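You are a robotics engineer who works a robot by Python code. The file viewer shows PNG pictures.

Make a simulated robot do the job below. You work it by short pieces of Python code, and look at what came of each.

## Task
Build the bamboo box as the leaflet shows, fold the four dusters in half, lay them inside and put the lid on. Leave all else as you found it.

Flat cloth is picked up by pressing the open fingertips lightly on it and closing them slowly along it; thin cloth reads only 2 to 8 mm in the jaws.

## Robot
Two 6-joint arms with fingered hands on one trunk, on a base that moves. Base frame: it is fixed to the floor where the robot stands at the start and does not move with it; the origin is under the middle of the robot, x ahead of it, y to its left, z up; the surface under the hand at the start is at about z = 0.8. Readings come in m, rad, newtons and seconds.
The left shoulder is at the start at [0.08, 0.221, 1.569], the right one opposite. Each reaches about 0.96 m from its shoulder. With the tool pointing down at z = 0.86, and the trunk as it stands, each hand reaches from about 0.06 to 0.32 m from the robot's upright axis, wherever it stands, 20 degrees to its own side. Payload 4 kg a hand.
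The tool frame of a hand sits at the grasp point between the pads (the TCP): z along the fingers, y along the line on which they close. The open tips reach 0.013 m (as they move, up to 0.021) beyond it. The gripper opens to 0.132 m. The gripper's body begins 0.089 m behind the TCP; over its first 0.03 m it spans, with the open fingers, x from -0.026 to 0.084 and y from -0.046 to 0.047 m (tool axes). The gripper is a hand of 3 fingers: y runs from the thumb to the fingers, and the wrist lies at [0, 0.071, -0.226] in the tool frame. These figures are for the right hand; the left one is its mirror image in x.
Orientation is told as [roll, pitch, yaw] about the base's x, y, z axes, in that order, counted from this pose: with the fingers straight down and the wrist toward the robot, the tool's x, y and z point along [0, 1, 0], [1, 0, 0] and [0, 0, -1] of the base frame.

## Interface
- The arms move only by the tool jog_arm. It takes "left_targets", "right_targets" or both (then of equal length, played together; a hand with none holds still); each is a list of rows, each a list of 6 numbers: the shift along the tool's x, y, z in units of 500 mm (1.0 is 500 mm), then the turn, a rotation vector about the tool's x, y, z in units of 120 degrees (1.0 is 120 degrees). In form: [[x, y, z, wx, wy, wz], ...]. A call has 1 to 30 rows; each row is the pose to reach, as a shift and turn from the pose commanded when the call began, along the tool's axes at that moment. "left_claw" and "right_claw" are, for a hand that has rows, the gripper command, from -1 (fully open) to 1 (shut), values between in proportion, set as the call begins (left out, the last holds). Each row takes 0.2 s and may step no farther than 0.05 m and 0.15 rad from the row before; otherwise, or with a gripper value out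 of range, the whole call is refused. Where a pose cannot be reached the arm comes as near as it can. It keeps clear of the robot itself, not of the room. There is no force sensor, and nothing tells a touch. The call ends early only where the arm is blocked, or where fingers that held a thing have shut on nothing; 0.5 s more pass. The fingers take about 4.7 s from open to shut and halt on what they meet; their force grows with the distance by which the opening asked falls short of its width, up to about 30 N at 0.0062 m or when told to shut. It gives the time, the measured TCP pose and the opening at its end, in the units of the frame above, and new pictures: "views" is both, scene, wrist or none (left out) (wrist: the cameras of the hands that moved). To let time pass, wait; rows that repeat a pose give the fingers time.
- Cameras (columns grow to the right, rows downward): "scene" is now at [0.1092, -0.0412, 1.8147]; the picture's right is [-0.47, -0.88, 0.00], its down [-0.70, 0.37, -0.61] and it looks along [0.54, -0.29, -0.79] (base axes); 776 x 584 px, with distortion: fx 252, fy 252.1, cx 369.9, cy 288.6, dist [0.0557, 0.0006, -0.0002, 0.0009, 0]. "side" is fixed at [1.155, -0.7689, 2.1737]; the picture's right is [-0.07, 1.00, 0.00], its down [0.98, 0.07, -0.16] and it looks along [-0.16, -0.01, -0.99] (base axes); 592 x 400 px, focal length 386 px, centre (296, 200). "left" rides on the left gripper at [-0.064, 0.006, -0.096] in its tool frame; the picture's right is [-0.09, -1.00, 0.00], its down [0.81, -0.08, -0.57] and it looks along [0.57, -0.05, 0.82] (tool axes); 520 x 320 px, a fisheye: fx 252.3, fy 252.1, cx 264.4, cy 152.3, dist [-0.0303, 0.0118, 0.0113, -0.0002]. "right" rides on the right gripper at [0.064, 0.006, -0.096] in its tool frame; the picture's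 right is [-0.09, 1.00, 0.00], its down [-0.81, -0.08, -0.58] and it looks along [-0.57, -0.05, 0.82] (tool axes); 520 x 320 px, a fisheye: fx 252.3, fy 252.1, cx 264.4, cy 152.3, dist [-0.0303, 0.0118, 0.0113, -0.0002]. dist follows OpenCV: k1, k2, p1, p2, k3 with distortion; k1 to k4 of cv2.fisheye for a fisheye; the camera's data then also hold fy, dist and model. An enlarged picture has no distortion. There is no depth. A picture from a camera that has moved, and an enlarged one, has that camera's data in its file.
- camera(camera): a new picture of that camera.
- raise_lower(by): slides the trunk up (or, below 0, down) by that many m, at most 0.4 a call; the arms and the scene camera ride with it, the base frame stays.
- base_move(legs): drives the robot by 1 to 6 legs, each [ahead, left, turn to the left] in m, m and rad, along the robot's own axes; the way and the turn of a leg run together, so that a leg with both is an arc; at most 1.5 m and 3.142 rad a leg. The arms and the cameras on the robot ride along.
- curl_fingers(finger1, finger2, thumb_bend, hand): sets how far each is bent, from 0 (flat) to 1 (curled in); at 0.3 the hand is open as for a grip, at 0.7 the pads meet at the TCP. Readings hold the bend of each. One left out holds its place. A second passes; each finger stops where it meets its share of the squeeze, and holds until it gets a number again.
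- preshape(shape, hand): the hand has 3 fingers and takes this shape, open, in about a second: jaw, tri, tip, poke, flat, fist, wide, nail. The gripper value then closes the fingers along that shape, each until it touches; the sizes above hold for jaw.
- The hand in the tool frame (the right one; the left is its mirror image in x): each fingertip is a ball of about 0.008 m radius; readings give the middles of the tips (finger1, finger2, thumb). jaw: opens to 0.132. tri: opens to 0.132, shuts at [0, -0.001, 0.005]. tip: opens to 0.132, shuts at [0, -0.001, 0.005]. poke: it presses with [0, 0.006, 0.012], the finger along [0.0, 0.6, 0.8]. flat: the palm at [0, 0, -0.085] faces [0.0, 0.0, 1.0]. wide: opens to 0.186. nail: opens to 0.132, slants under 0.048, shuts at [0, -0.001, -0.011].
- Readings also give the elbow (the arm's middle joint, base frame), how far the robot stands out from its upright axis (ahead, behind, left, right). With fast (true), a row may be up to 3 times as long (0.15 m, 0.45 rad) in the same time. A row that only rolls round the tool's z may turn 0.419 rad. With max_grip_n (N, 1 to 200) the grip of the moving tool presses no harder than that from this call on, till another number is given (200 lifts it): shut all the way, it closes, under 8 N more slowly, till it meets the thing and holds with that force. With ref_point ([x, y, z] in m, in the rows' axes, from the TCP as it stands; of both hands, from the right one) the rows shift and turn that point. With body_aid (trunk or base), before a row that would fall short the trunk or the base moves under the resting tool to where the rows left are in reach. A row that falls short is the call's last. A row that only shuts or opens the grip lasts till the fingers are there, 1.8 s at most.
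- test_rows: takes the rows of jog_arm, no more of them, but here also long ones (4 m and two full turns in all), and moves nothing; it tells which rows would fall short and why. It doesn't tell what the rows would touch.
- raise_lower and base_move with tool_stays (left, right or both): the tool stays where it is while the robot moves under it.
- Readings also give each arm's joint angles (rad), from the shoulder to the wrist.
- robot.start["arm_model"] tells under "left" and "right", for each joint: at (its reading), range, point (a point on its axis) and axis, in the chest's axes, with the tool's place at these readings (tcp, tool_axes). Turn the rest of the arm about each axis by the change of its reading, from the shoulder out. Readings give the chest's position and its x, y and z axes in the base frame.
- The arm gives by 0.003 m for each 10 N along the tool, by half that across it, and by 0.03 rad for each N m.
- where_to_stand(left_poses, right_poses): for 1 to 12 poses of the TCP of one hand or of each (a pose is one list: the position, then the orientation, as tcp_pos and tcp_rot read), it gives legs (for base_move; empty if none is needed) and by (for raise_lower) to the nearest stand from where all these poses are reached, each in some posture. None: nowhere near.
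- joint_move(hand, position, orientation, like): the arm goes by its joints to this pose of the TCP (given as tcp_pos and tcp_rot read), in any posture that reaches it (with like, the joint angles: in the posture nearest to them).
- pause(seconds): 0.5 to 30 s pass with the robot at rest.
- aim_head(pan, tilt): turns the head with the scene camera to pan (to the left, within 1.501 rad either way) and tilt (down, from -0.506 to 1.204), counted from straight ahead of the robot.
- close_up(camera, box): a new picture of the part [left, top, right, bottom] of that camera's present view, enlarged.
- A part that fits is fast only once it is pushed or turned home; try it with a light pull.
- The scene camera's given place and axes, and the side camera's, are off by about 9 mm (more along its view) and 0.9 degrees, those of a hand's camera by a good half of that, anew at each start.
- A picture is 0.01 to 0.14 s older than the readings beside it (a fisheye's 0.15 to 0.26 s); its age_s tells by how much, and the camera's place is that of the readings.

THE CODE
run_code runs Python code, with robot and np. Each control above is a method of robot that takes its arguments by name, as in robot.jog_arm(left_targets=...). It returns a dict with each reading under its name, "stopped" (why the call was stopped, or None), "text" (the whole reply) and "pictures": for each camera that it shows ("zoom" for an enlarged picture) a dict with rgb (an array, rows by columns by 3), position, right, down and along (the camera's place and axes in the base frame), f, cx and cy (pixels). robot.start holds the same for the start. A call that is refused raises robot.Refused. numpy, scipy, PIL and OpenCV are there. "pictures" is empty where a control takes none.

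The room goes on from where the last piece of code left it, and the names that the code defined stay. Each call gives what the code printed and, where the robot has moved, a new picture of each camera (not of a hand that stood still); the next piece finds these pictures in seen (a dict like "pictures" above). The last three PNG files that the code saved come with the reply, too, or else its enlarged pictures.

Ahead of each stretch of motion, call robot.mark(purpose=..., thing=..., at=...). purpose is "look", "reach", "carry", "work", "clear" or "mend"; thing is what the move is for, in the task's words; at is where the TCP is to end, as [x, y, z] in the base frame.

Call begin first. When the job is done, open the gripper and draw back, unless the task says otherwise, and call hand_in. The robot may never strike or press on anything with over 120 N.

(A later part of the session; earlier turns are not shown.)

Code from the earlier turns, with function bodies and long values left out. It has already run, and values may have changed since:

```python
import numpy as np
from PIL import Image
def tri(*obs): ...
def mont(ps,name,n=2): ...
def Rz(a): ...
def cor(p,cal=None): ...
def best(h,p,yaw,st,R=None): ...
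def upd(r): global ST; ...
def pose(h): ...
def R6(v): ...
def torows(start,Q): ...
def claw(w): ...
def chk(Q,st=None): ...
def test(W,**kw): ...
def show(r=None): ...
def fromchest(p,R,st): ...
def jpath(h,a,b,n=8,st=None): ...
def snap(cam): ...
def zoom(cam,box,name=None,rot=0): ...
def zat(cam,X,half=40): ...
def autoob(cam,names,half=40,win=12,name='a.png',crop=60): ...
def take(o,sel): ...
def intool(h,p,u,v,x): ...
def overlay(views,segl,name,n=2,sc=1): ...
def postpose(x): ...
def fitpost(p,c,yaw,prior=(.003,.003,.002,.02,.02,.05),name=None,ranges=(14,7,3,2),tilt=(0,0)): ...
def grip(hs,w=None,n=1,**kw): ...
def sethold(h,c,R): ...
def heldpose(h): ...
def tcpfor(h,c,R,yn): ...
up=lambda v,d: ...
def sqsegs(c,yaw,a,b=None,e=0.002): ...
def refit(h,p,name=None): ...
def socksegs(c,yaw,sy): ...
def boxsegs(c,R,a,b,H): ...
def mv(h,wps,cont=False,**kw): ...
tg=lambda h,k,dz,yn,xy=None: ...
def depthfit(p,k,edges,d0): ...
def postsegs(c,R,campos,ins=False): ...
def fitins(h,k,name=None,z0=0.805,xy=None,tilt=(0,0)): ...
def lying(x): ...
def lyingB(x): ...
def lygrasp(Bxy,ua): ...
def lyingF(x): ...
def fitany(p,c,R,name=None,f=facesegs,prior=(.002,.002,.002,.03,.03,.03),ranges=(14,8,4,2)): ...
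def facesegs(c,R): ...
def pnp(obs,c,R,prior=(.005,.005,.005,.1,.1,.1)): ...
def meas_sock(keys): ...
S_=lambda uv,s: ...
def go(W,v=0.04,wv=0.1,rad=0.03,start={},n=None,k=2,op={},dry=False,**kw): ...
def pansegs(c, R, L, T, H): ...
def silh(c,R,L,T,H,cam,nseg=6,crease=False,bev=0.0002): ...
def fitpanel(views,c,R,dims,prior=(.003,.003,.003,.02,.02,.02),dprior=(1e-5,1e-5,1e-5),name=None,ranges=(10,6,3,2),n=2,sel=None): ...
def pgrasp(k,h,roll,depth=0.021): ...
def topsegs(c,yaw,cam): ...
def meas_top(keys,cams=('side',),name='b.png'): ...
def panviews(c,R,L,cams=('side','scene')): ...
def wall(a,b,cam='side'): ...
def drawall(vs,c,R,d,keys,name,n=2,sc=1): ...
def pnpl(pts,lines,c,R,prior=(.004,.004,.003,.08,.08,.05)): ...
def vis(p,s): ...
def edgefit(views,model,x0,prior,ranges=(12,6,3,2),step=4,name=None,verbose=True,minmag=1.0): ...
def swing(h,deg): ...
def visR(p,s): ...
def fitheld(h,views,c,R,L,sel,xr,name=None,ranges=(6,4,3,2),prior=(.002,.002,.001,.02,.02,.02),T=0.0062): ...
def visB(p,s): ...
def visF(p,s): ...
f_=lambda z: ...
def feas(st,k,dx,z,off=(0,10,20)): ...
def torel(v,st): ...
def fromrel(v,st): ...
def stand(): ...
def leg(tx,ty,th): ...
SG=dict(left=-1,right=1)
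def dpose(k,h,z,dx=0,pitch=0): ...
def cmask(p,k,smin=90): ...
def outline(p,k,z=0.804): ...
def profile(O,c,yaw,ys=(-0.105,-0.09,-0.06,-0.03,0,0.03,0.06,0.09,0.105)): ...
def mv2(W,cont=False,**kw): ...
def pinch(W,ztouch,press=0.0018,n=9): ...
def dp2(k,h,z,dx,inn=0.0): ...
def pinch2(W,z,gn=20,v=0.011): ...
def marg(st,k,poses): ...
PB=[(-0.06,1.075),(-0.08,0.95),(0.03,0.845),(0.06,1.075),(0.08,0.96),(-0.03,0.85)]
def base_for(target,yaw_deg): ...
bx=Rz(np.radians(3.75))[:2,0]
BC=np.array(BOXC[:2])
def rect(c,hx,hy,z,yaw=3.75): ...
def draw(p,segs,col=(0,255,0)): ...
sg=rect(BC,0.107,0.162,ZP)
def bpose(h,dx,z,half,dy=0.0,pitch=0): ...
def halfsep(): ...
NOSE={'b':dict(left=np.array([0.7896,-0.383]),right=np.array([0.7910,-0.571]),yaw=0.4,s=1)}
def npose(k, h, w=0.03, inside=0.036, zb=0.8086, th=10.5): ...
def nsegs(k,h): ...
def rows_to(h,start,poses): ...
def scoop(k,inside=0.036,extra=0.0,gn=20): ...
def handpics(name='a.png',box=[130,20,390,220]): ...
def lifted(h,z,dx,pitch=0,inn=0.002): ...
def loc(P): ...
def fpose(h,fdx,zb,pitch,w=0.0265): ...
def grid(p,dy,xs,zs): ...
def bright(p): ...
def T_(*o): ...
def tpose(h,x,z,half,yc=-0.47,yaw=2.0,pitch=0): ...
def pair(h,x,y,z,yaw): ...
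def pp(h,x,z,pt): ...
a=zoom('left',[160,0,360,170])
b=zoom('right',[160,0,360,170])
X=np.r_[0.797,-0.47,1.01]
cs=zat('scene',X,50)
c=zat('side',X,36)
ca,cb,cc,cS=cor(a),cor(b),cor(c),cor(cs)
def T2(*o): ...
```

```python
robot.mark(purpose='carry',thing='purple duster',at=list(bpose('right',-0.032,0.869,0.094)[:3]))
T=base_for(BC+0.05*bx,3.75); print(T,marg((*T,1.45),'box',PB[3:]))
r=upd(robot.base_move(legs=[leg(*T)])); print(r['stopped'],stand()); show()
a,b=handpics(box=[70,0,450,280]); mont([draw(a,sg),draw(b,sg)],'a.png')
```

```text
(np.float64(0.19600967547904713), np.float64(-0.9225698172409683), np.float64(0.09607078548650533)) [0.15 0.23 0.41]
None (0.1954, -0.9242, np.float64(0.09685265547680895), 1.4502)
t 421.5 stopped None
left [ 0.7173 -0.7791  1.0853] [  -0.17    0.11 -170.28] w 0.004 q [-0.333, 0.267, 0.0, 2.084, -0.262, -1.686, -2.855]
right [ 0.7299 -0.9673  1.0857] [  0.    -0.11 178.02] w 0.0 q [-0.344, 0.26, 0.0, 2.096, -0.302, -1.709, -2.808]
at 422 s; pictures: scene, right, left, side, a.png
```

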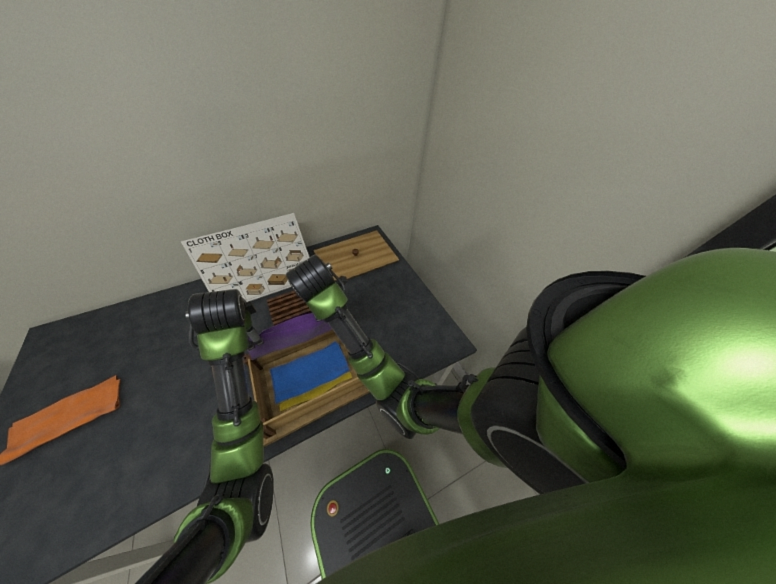

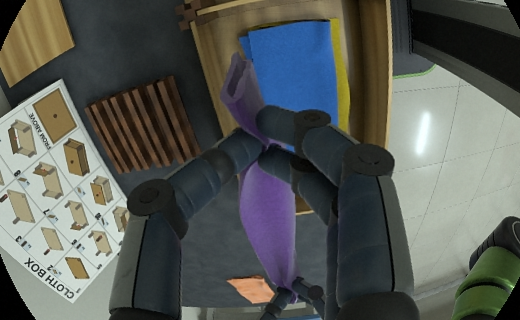

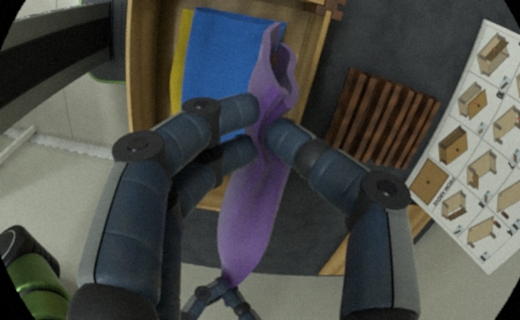

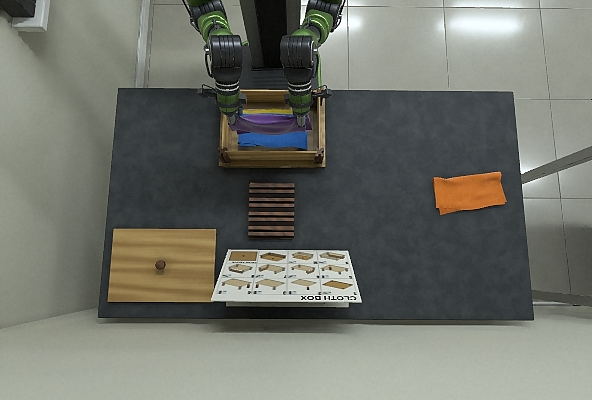

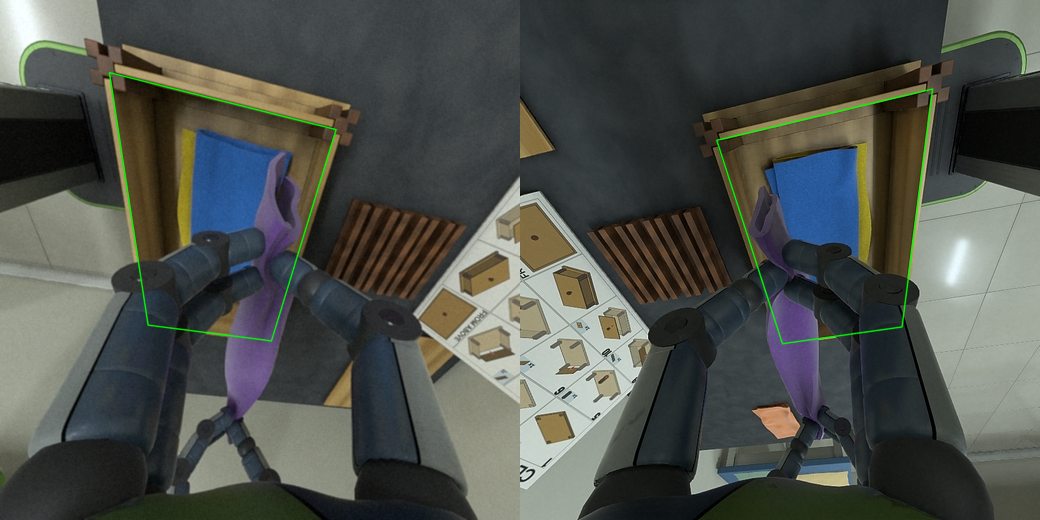

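```python
hs=halfsep()
path=[(0.055,1.03),(0.074,0.968),(0.062,0.947),(0.002,0.892),(-0.032,0.869)]
r=mv2({h:[bpose(h,dx,z,hs,-0.004) for dx,z in path] for h in SG},v=0.015,k=3,rad=0.015)
snap('left'); snap('right'); a=zoom('left',[150,10,460,200]); b=zoom('right',[60,10,370,200]); mont([bright(a),bright(b)],'a.png')
snap('side'); c=zat('side',np.r_[BC,0.86],40); Image.fromarray(c['rgb']).resize((1184,800),Image.BICUBIC).save('c.png')
```

```text
left 21 rows -> [   0.6366   -0.7868    0.8689   -0.1719    0.1146 -170.2831] err mm [ 0.1  0.7 -0.1] w 0.004
right 21 rows -> [  0.649   -0.9745   0.8691   0.      -0.1146 178.018 ] err mm [0.2 1.2 0.1] w 0.0
at 426 s; pictures: scene, right, left, side, a.png, c.png
```

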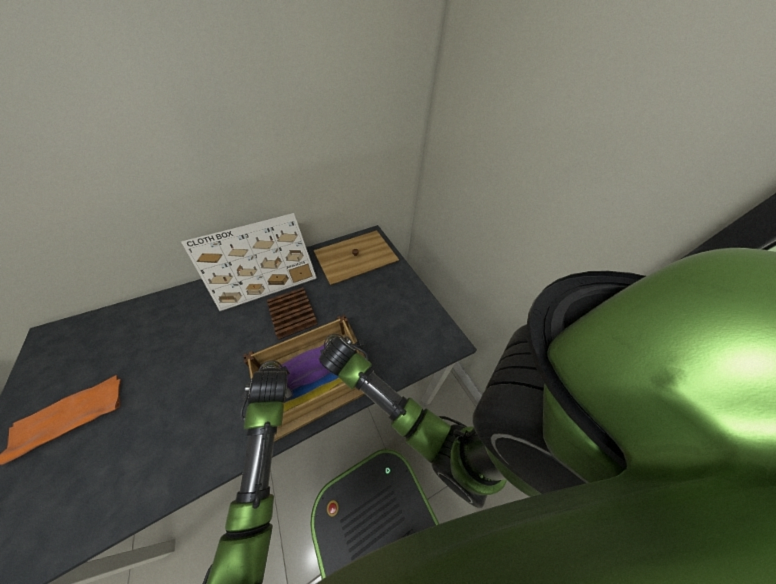

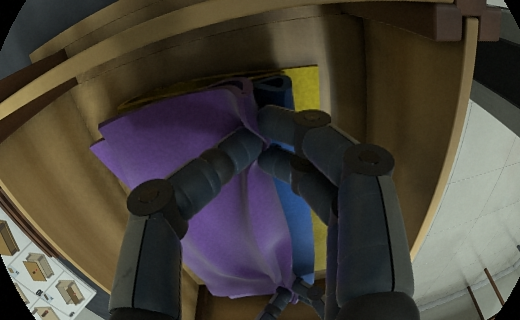

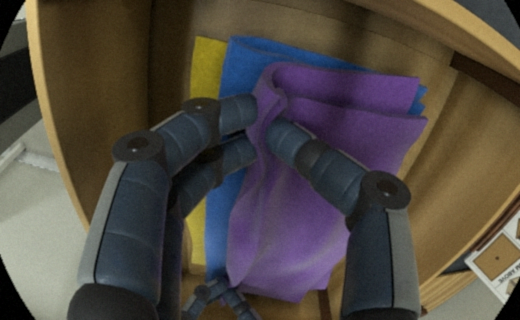

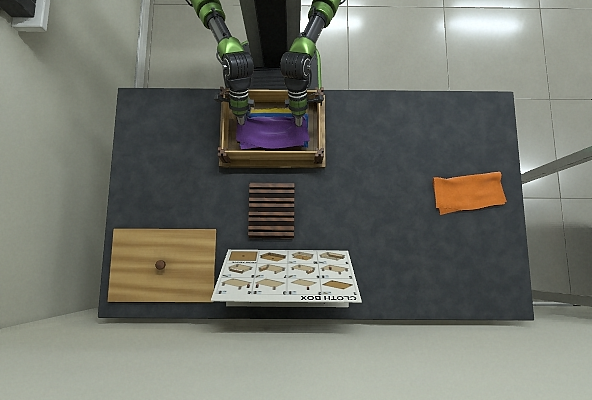

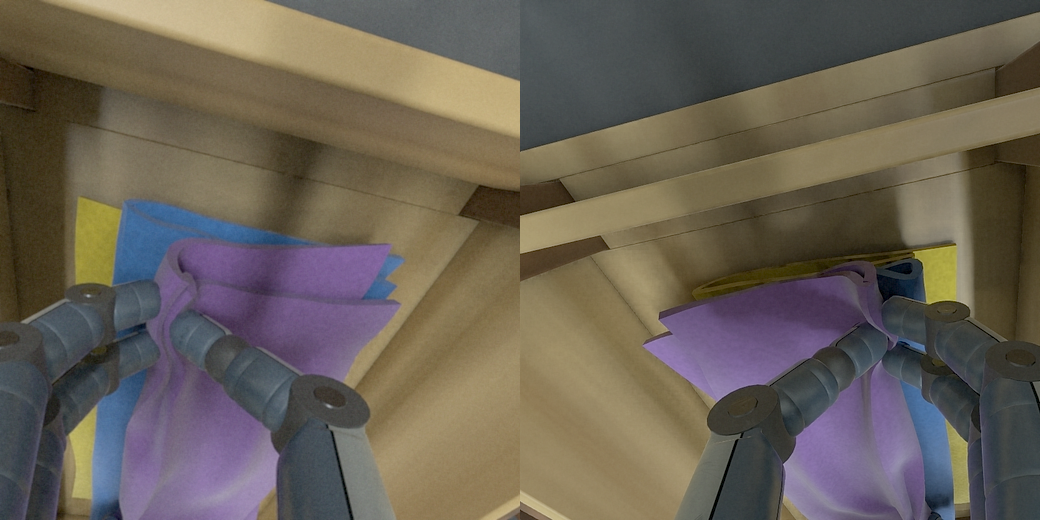

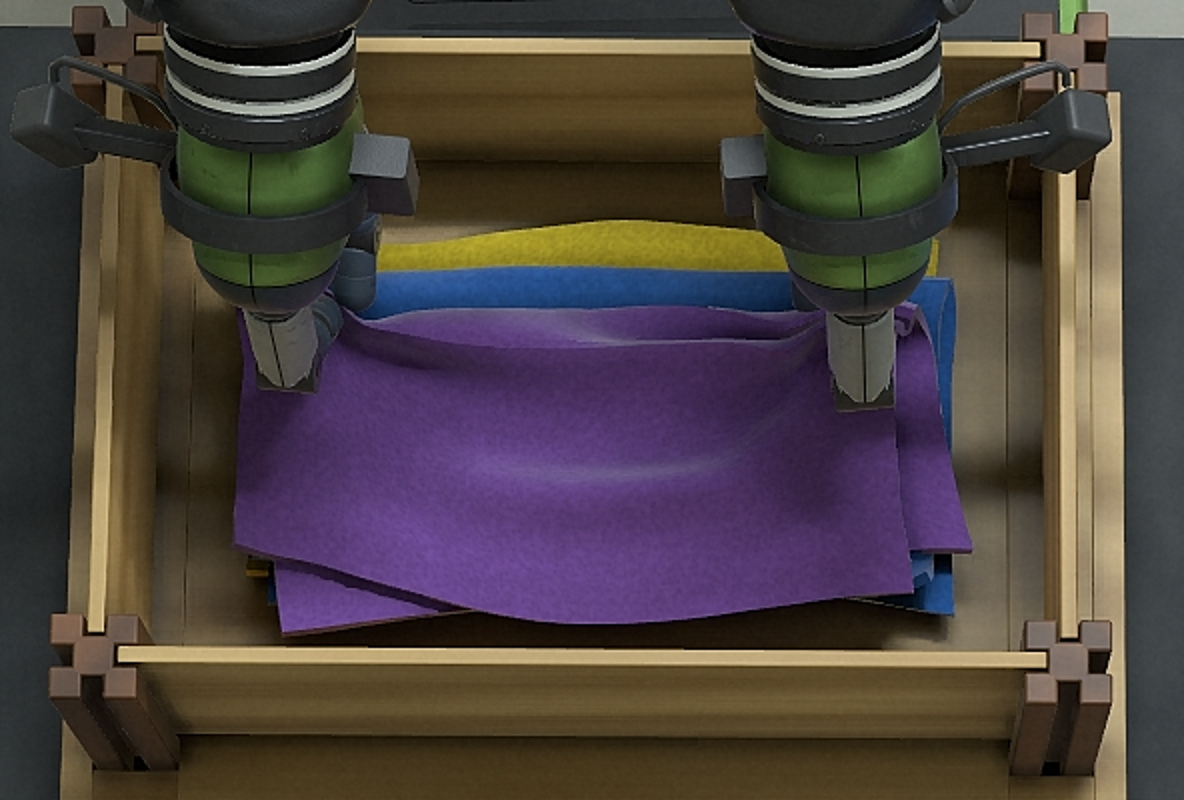

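```python
ca,cb,cc=cor(a),cor(b),cor(c)
P1=tri((ca,388,245),(cc,485,275)); P2=tri((ca,400,304),(cc,456,297))
P3=tri((cb,139,313),(cc,117.5,272)); P4=tri((cb,124,344),(cc,141.5,316.5))
for n_,P in(('L bottom',P1),('L top',P2),('R top',P3),('R bottom',P4)): print(n_,loc(P[0]),np.round(np.array(P[1])*1e3,1))
print(np.linalg.norm(P1[0]-P2[0]),np.linalg.norm(P3[0]-P4[0]))
a2=zoom('left',[160,220,380,320]); b2=zoom('right',[160,220,380,320]); xs2=[-0.06,-0.03,0,0.03,0.06]; zs2=[0.83,0.85,0.87]
mont([grid(a2,-0.12,xs2,zs2),grid(b2,0.12,xs2,zs2)],'b.png')
```

```text
L bottom [0.0505 0.1344 0.8456] [0.2 0.2]
L top [0.0681 0.1135 0.8494] [0.3 0.3]
R top [ 0.0548 -0.1267  0.8591] [1. 1.]
R bottom [ 0.0836 -0.1097  0.8478] [0.3 0.3]
0.02758893934868199 0.035265427439180715
at 426 s; pictures: b.png
```

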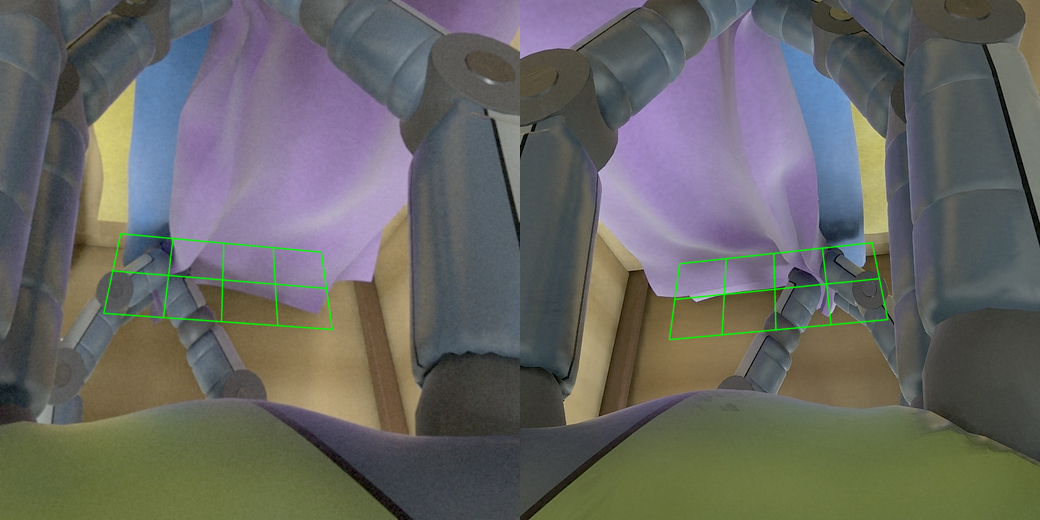

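```python
r=mv2({'right':[bpose('right',-0.013,0.872,hs-0.001,-0.004)]},v=0.005,k=2,cont=True)
snap('left'); snap('right'); a=zoom('left',[150,10,460,200]); b=zoom('right',[60,10,370,200]); mont([bright(a),bright(b)],'a.png')
snap('side'); c=zat('side',np.r_[BC,0.86],40); Image.fromarray(c['rgb']).resize((1184,800),Image.BICUBIC).save('c.png')
```

```text
right 6 rows -> [  0.6675  -0.9726   0.872    0.      -0.1719 178.018 ] err mm [-0.2  0.9  0. ] w 0.0
at 428 s; pictures: scene, right, side, a.png, c.png
```

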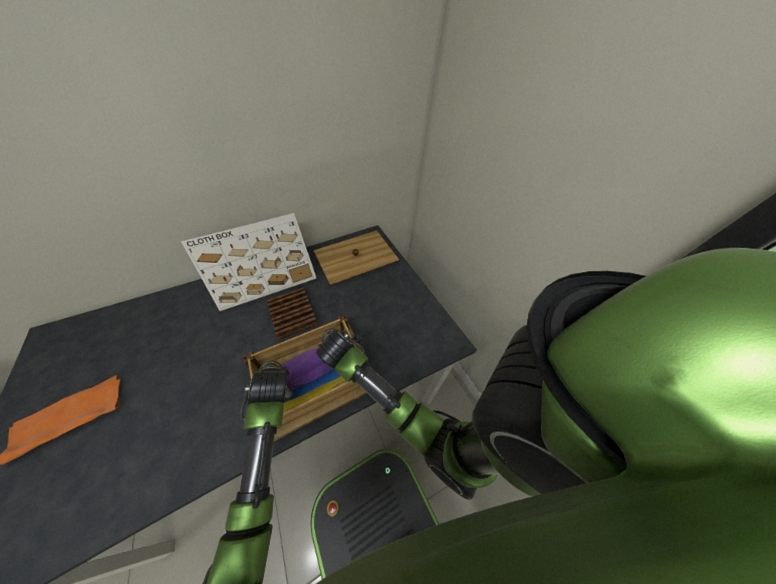

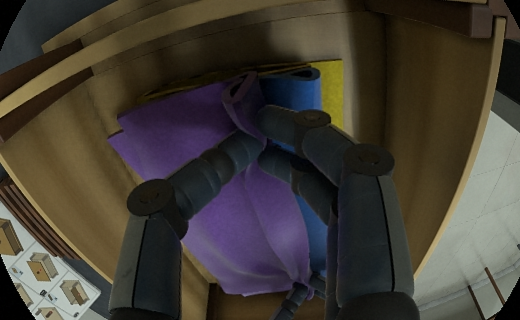

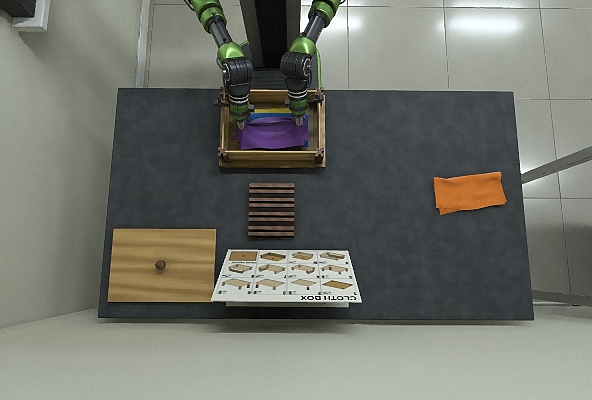

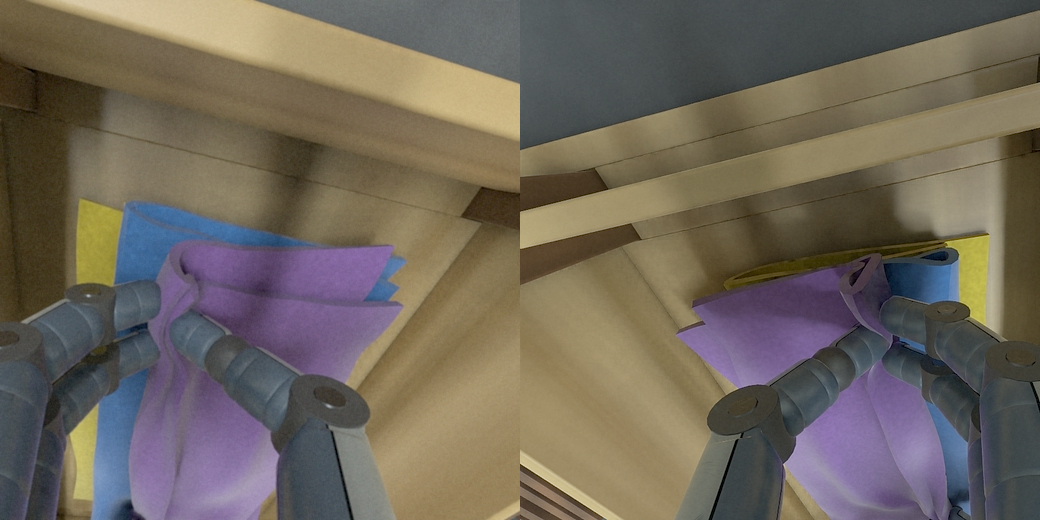

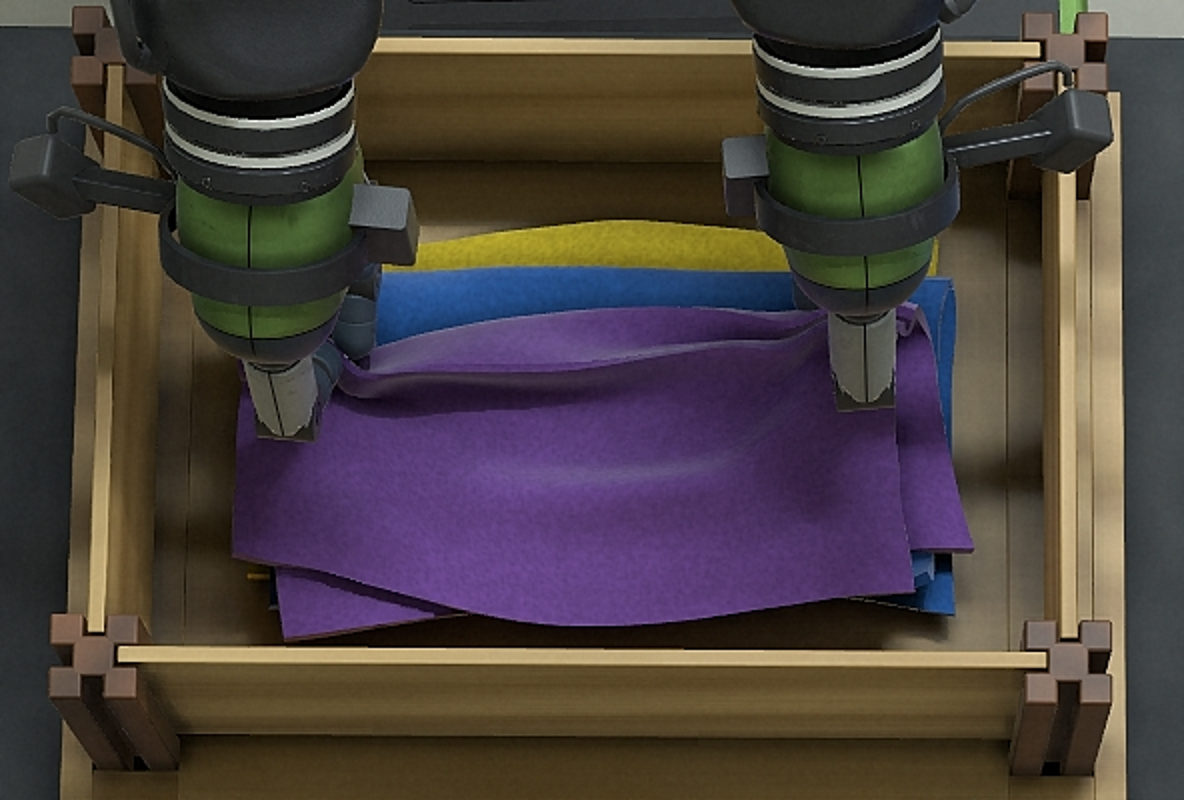

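```python
r=mv2({'left':[bpose('left',-0.005,0.90,hs-0.002,-0.002),bpose('left',0.036,0.944,hs-0.002,0.0)],'right':[bpose('right',0.018,0.915,hs-0.002,-0.002),bpose('right',0.060,0.968,hs-0.002,0.0)]},v=0.012,k=3,cont=True)
snap('left'); snap('right'); a=zoom('left',[160,0,380,170]); b=zoom('right',[140,0,360,170]); mont([bright(a),bright(b)],'a.png')
snap('side'); c=zat('side',np.r_[BC,0.86],40); Image.fromarray(bright(c)['rgb']).resize((1184,800),Image.BICUBIC).save('c.png')
snap('scene'); cs=zat('scene',np.r_[BC+0.05*bx,0.89],50); Image.fromarray(bright(cs)['rgb']).save('b.png')
```

```text
left 13 rows -> [   0.7044   -0.7804    0.9439   -0.1146    0.1146 -170.2258] err mm [ 0.2  0.6 -0.1] w 0.004
right 13 rows -> [  0.7397  -0.9628   0.9678   0.      -0.1719 178.018 ] err mm [-0.6  0.9 -0.2] w 0.0
at 431 s; pictures: scene, right, left, side, a.png, c.png, b.png
```

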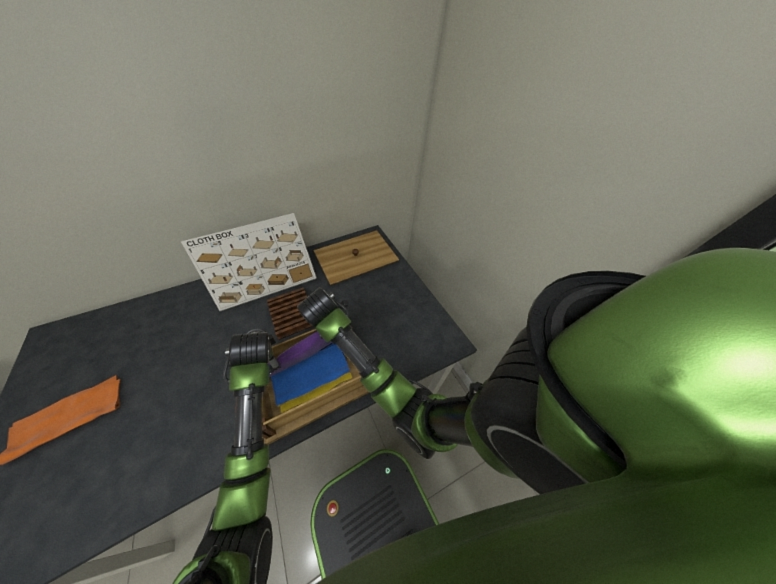

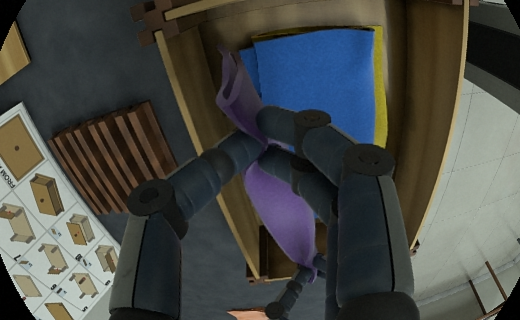

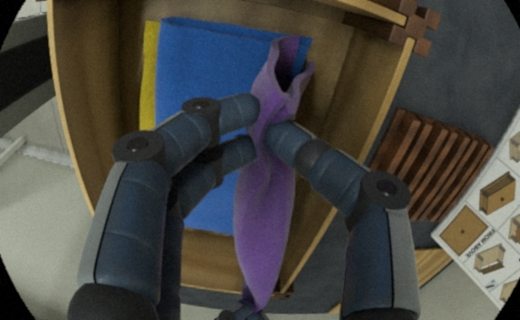

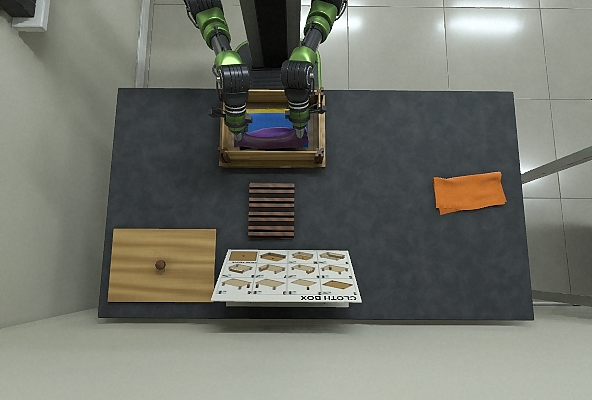

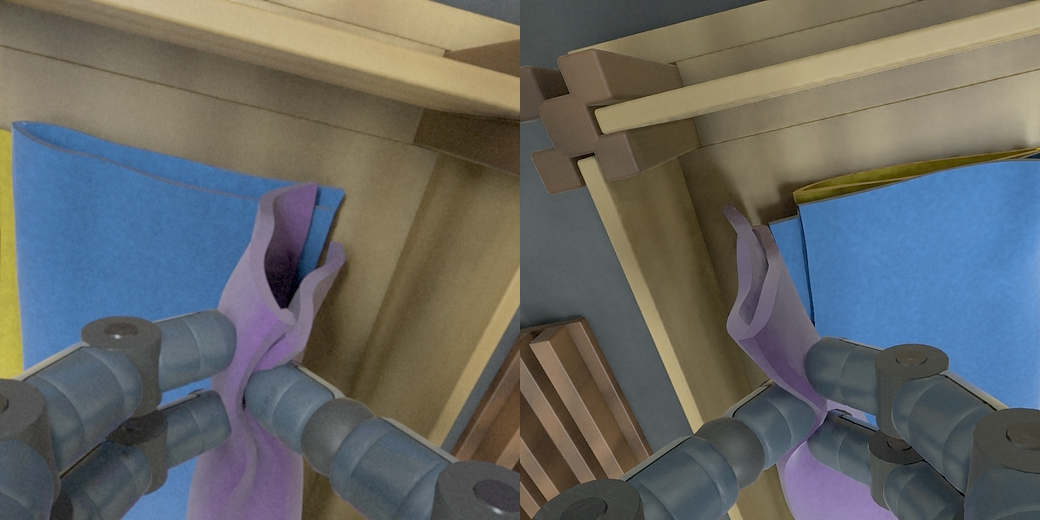

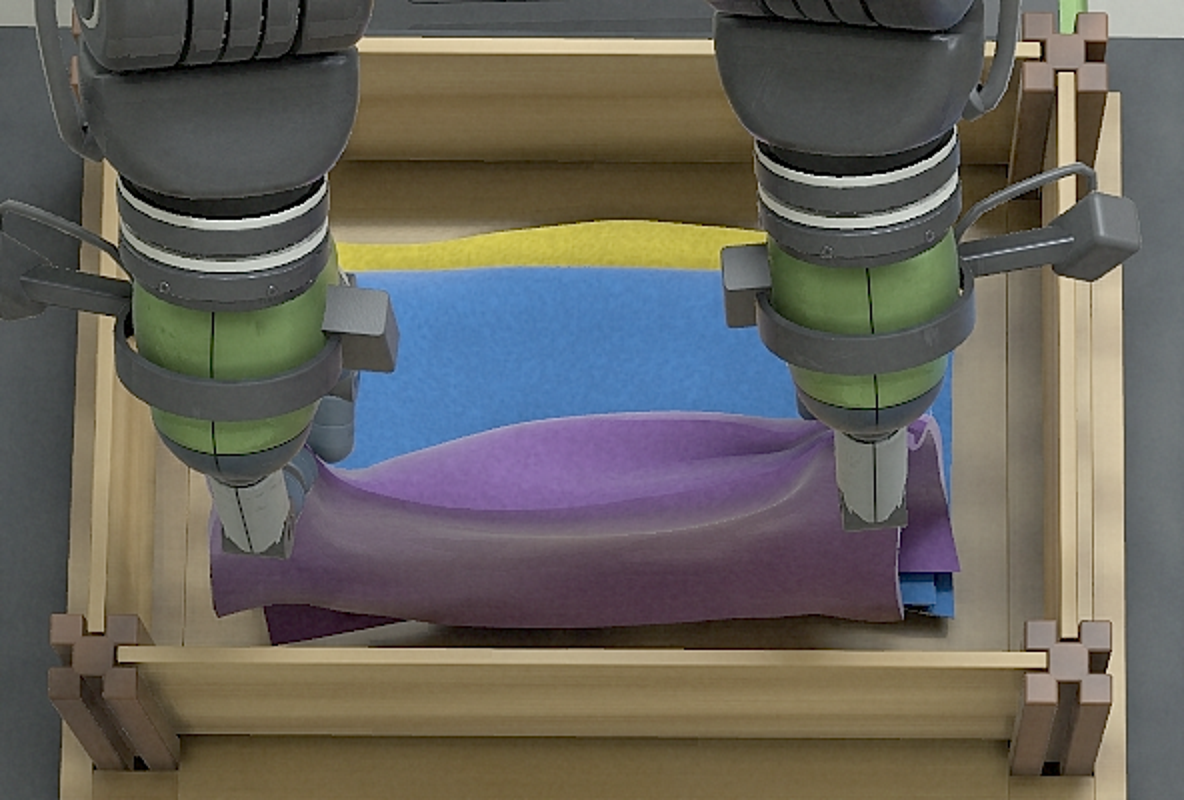

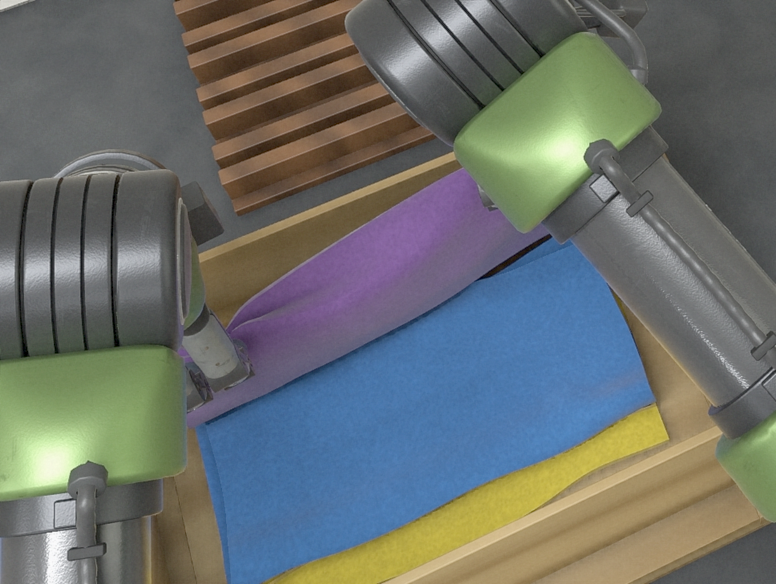

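```python
pathL=[(0.020,0.922),(-0.005,0.895),(-0.032,0.869)]; pathR=[(0.058,0.945),(0.012,0.895),(-0.018,0.869)]
r=mv2({'left':[bpose('left',dx,z,hs-0.001,0.002) for dx,z in pathL],'right':[bpose('right',dx,z,hs-0.001,0.002) for dx,z in pathR]},v=0.011,k=3,rad=0.012,cont=True)
snap('left'); snap('right'); a=zoom('left',[150,10,460,200]); b=zoom('right',[60,10,370,200]); mont([bright(a),bright(b)],'a.png')
snap('side'); c=zat('side',np.r_[BC,0.86],40); Image.fromarray(c['rgb']).resize((1184,800),Image.BICUBIC).save('c.png')
```

```text
left 15 rows -> [   0.6367   -0.7815    0.869    -0.1146    0.1146 -170.2831] err mm [0.5 1.  0. ] w 0.004
right 15 rows -> [  0.6626  -0.9665   0.8689   0.      -0.1146 178.018 ] err mm [ 0.2  1.3 -0.1] w 0.0
at 434 s; pictures: scene, right, left, side, a.png, c.png
```

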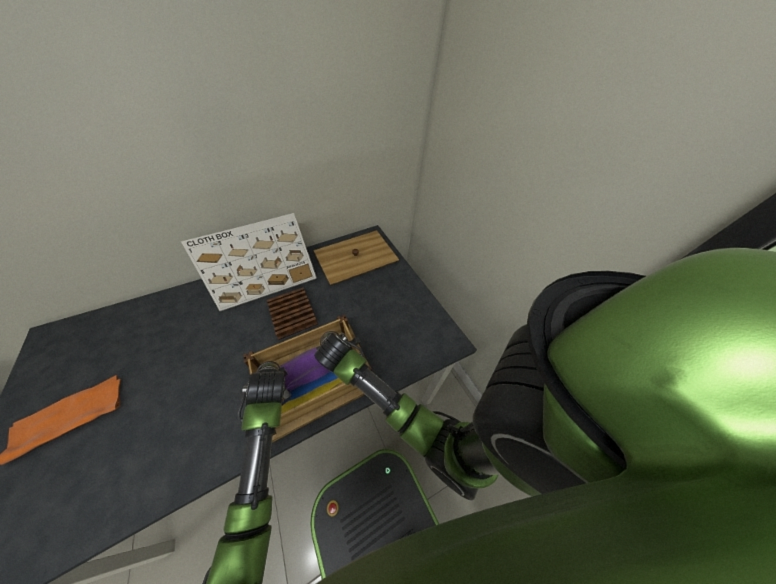

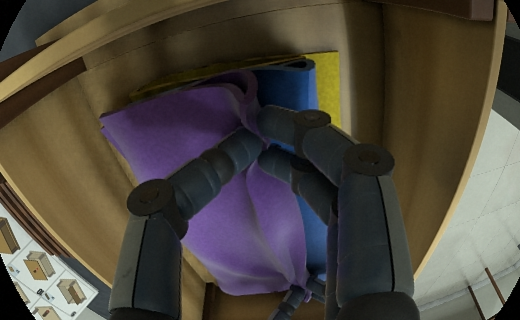

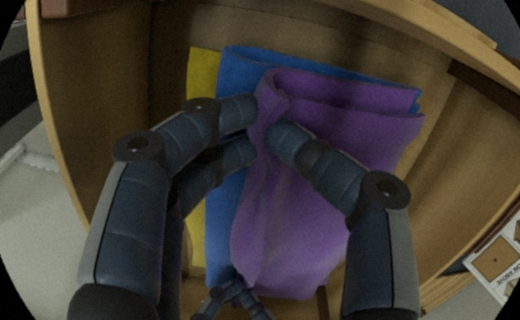

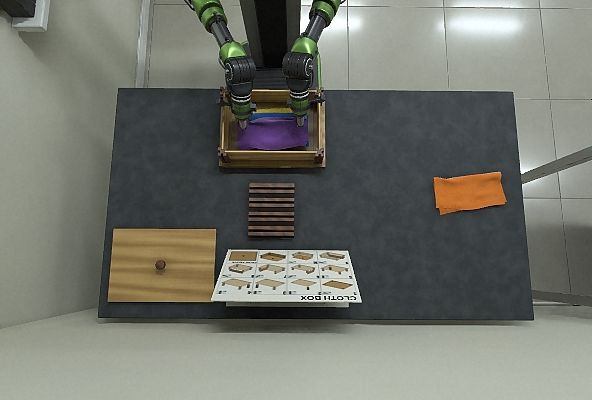

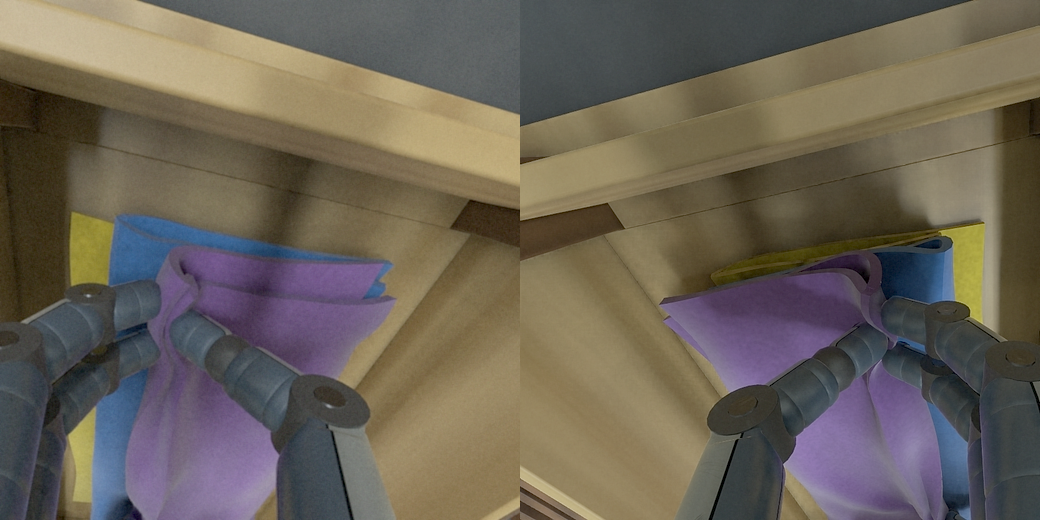

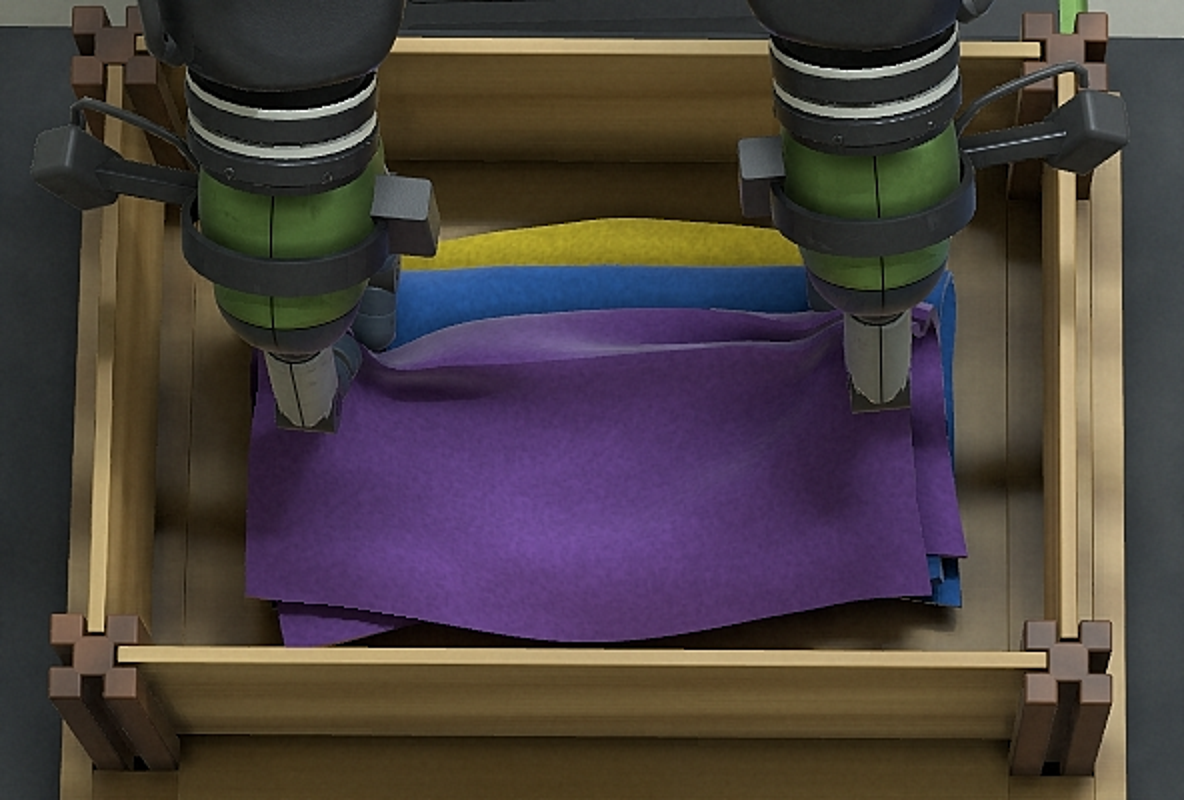

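```python
robot.mark(purpose='clear',thing='purple duster',at=list(bpose('right',0.04,0.985,hs)[:3]))
r=grip(['left','right'],0.03)
r=mv2({'left':[bpose('left',-0.031,0.905,hs,0.002),bpose('left',-0.02,0.955,hs),bpose('left',0.04,0.985,hs)],'right':[bpose('right',-0.018,0.905,hs,0.002),bpose('right',-0.015,0.955,hs),bpose('right',0.04,0.985,hs)]},v=0.025,k=2,rad=0.02)
snap('left'); snap('right'); a=zoom('left',[110,0,340,170]); b=zoom('right',[190,0,420,170]); mont([bright(a),bright(b)],'a.png')
snap('scene'); cs=zat('scene',np.r_[BC,0.86],50); Image.fromarray(bright(cs)['rgb']).save('b.png')
snap('side'); c=zat('side',np.r_[BC,0.86],40); Image.fromarray(c['rgb']).resize((1184,800),Image.BICUBIC).save('c.png')
```

```text
left w 0.0312 [   0.6362   -0.7816    0.8687   -0.1719    0.1146 -170.2258] [[-0.0124, 0.0239, 0.0046], [0.0123, 0.0237, 0.0054], [-0.0002, -0.0248, 0.0042]] None
right w 0.0317 [  0.6624  -0.967    0.8687   0.      -0.1146 178.018 ] [[0.0117, 0.0233, 0.0049], [-0.0117, 0.0229, 0.0056], [0.0002, -0.0252, 0.004]] None
left 8 rows -> [   0.708    -0.7785    0.9852    0.2865   -0.2865 -170.2258] err mm [-0.1  0.3  0.2] w 0.0308
right 8 rows -> [  0.7202  -0.9676   0.9854   0.      -0.2292 177.5023] err mm [-0.2 -0.6  0.4] w 0.0312
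at 438 s; pictures: scene, right, left, side, a.png, b.png, c.png
```

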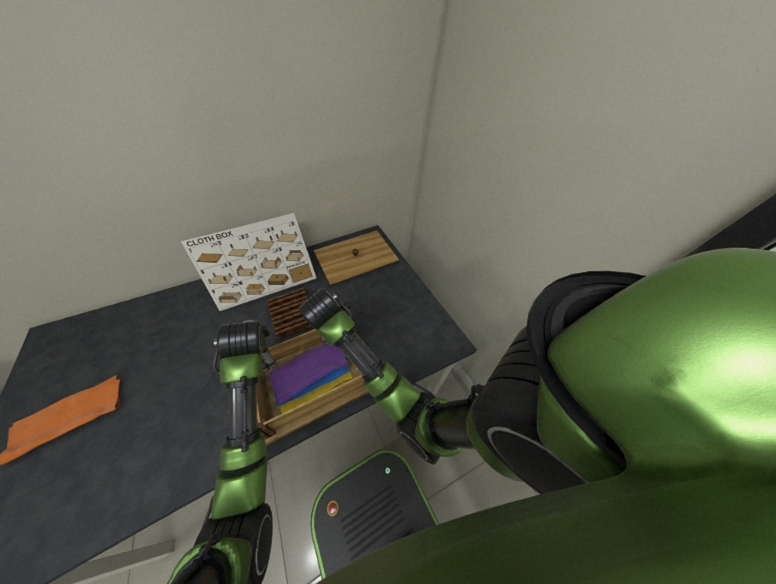

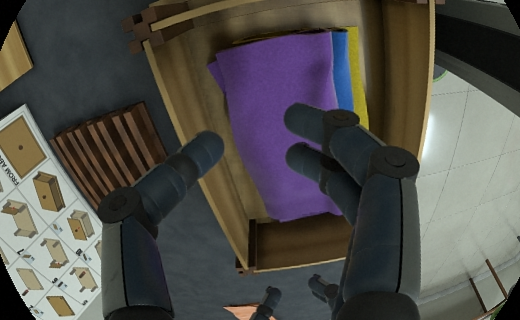

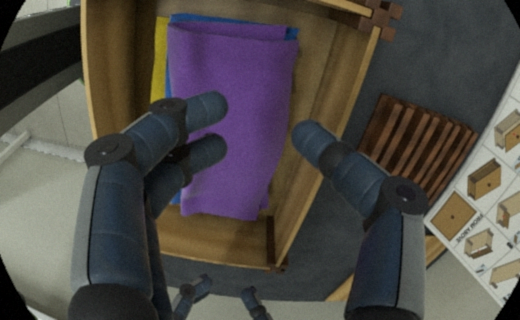

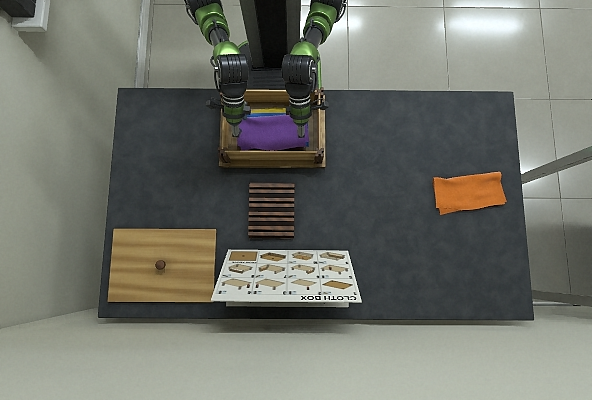

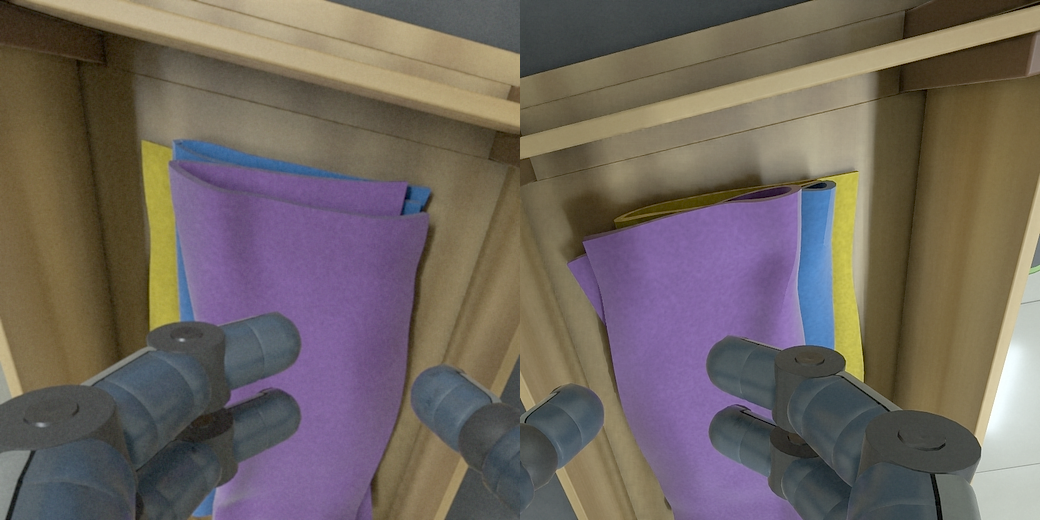

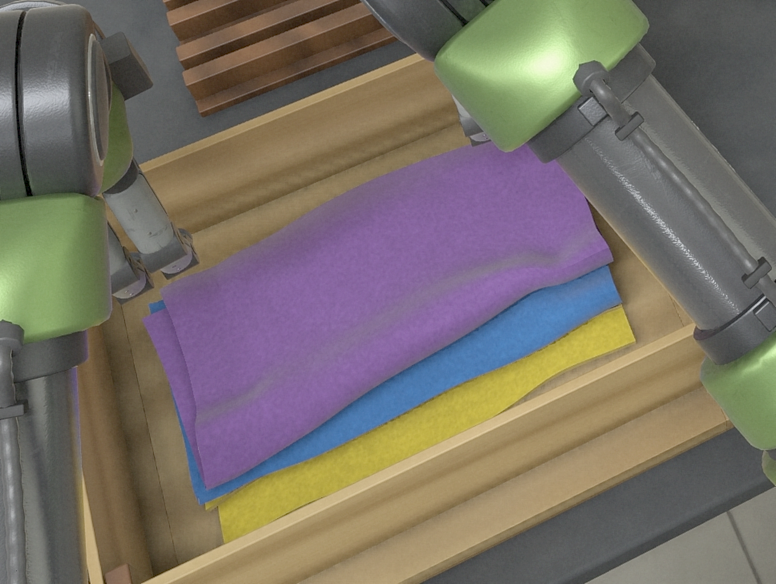

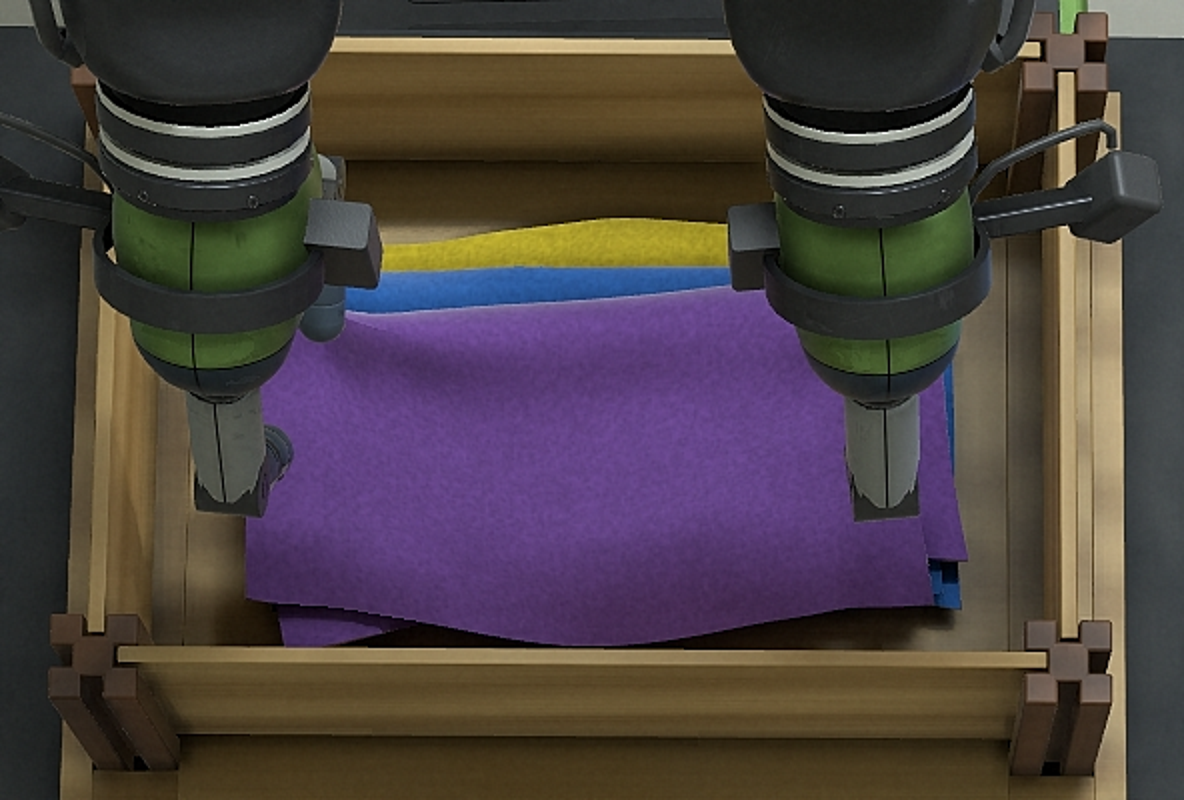

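```python
NOSE['o']=dict(left=np.array([0.7795,-0.064]),right=np.array([0.8125,-0.250]),yaw=10.0,s=-1)
def opose(h,w,inside,th=27,zf=0.7998):
    # fingers outside the fold and just over the table, thumb 'inside' behind the fold
    N=NOSE['o']; ax=Rz(np.radians(N['yaw']))[:2,0]; v=np.r_[0,0,0,0,th,N['yaw']+SG[h]*177]
    Rm=R6(v); t=Rm@np.array([0,-w/2-0.010,0.0043]); f=Rm@np.array([0,w/2+0.0078,0.005])
    v[:2]=N[h]+inside*ax-t[:2]; v[2]=zf+0.008-f[2]; return v
st=(0.17,-0.255,0.15,1.45)
for h in SG:
    for v in (opose(h,0.024,0.026),up(opose(h,0.024,0.026,th=0),0.27)): print(v,best(h,v[:3],v[5],st,R6(v)))
```

```text
[   0.7841   -0.0643    0.8212    0.       27.     -167.    ] (np.float64(0.9492986169482549), array([-0.3378,  0.1053,  0.    ,  1.3039, -0.9721, -0.4656, -2.0527]))
[   0.7837   -0.0644    1.0828    0.        0.     -167.    ] (np.float64(0.12796737000734337), array([-0.2615,  0.4626,  0.    ,  1.7531, -0.2154, -1.55  , -2.874 ]))
[  0.8167  -0.2481   0.8212   0.      27.     187.    ] (np.float64(0.8928454891827462), array([-0.3383,  0.119 ,  0.    ,  1.2863, -0.9264, -0.4235, -2.1091]))
[  0.8163  -0.2482   1.0828   0.       0.     187.    ] (np.float64(0.09960941735207873), array([-0.2698,  0.4756,  0.    ,  1.7302, -0.188 , -1.5333, -2.9024]))
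at 438 s; pictures: none, as the robot has not moved
```

```python
def opose(h,w,inside,th=27,zf=0.7998):
    N=NOSE['o']; ax=Rz(np.radians(N['yaw']))[:2,0]; v=np.r_[0,0,0,0,th,N['yaw']+SG[h]*175]
    Rm=R6(v); t=Rm@np.array([0,-w/2-0.010,0.0043]); f=Rm@np.array([0,w/2+0.0078,0.005])
    v[:2]=N[h]+inside*ax-t[:2]; v[2]=zf+0.008-f[2]; return v
robot.mark(purpose='reach',thing='orange duster',at=list(opose('right',0.026,0.027)[:3]))
r=upd(robot.base_move(legs=[leg(0.17,-0.255,0.15)])); print(r['stopped'],stand())
r=mv2({h:[up(opose(h,0.026,0.027),0.035)] for h in SG},v=0.026,wv=0.08,k=2,op=dict(left=0.026,right=0.026))
a,b=handpics()
mont([draw(a,nsegs('o','left'),(0,255,0)),draw(b,nsegs('o','right'),(0,255,0))],'a.png')
a2=zoom('left',[150,220,330,320]); b2=zoom('right',[200,220,380,320]); mont([a2,b2],'b.png')
```

```text
None (0.1706, -0.2549, np.float64(0.14722856494792813), 1.4502)
left 9 rows -> [   0.7844   -0.064     0.8565    0.2292   26.8717 -165.0118] err mm [-0.   1.1 -0.2] w 0.0264
right 9 rows -> [  0.8168  -0.2463   0.8566   0.      26.8717 184.7895] err mm [ 0.1  1.  -0.1] w 0.026
at 444 s; pictures: scene, right, left, side, a.png, b.png
```

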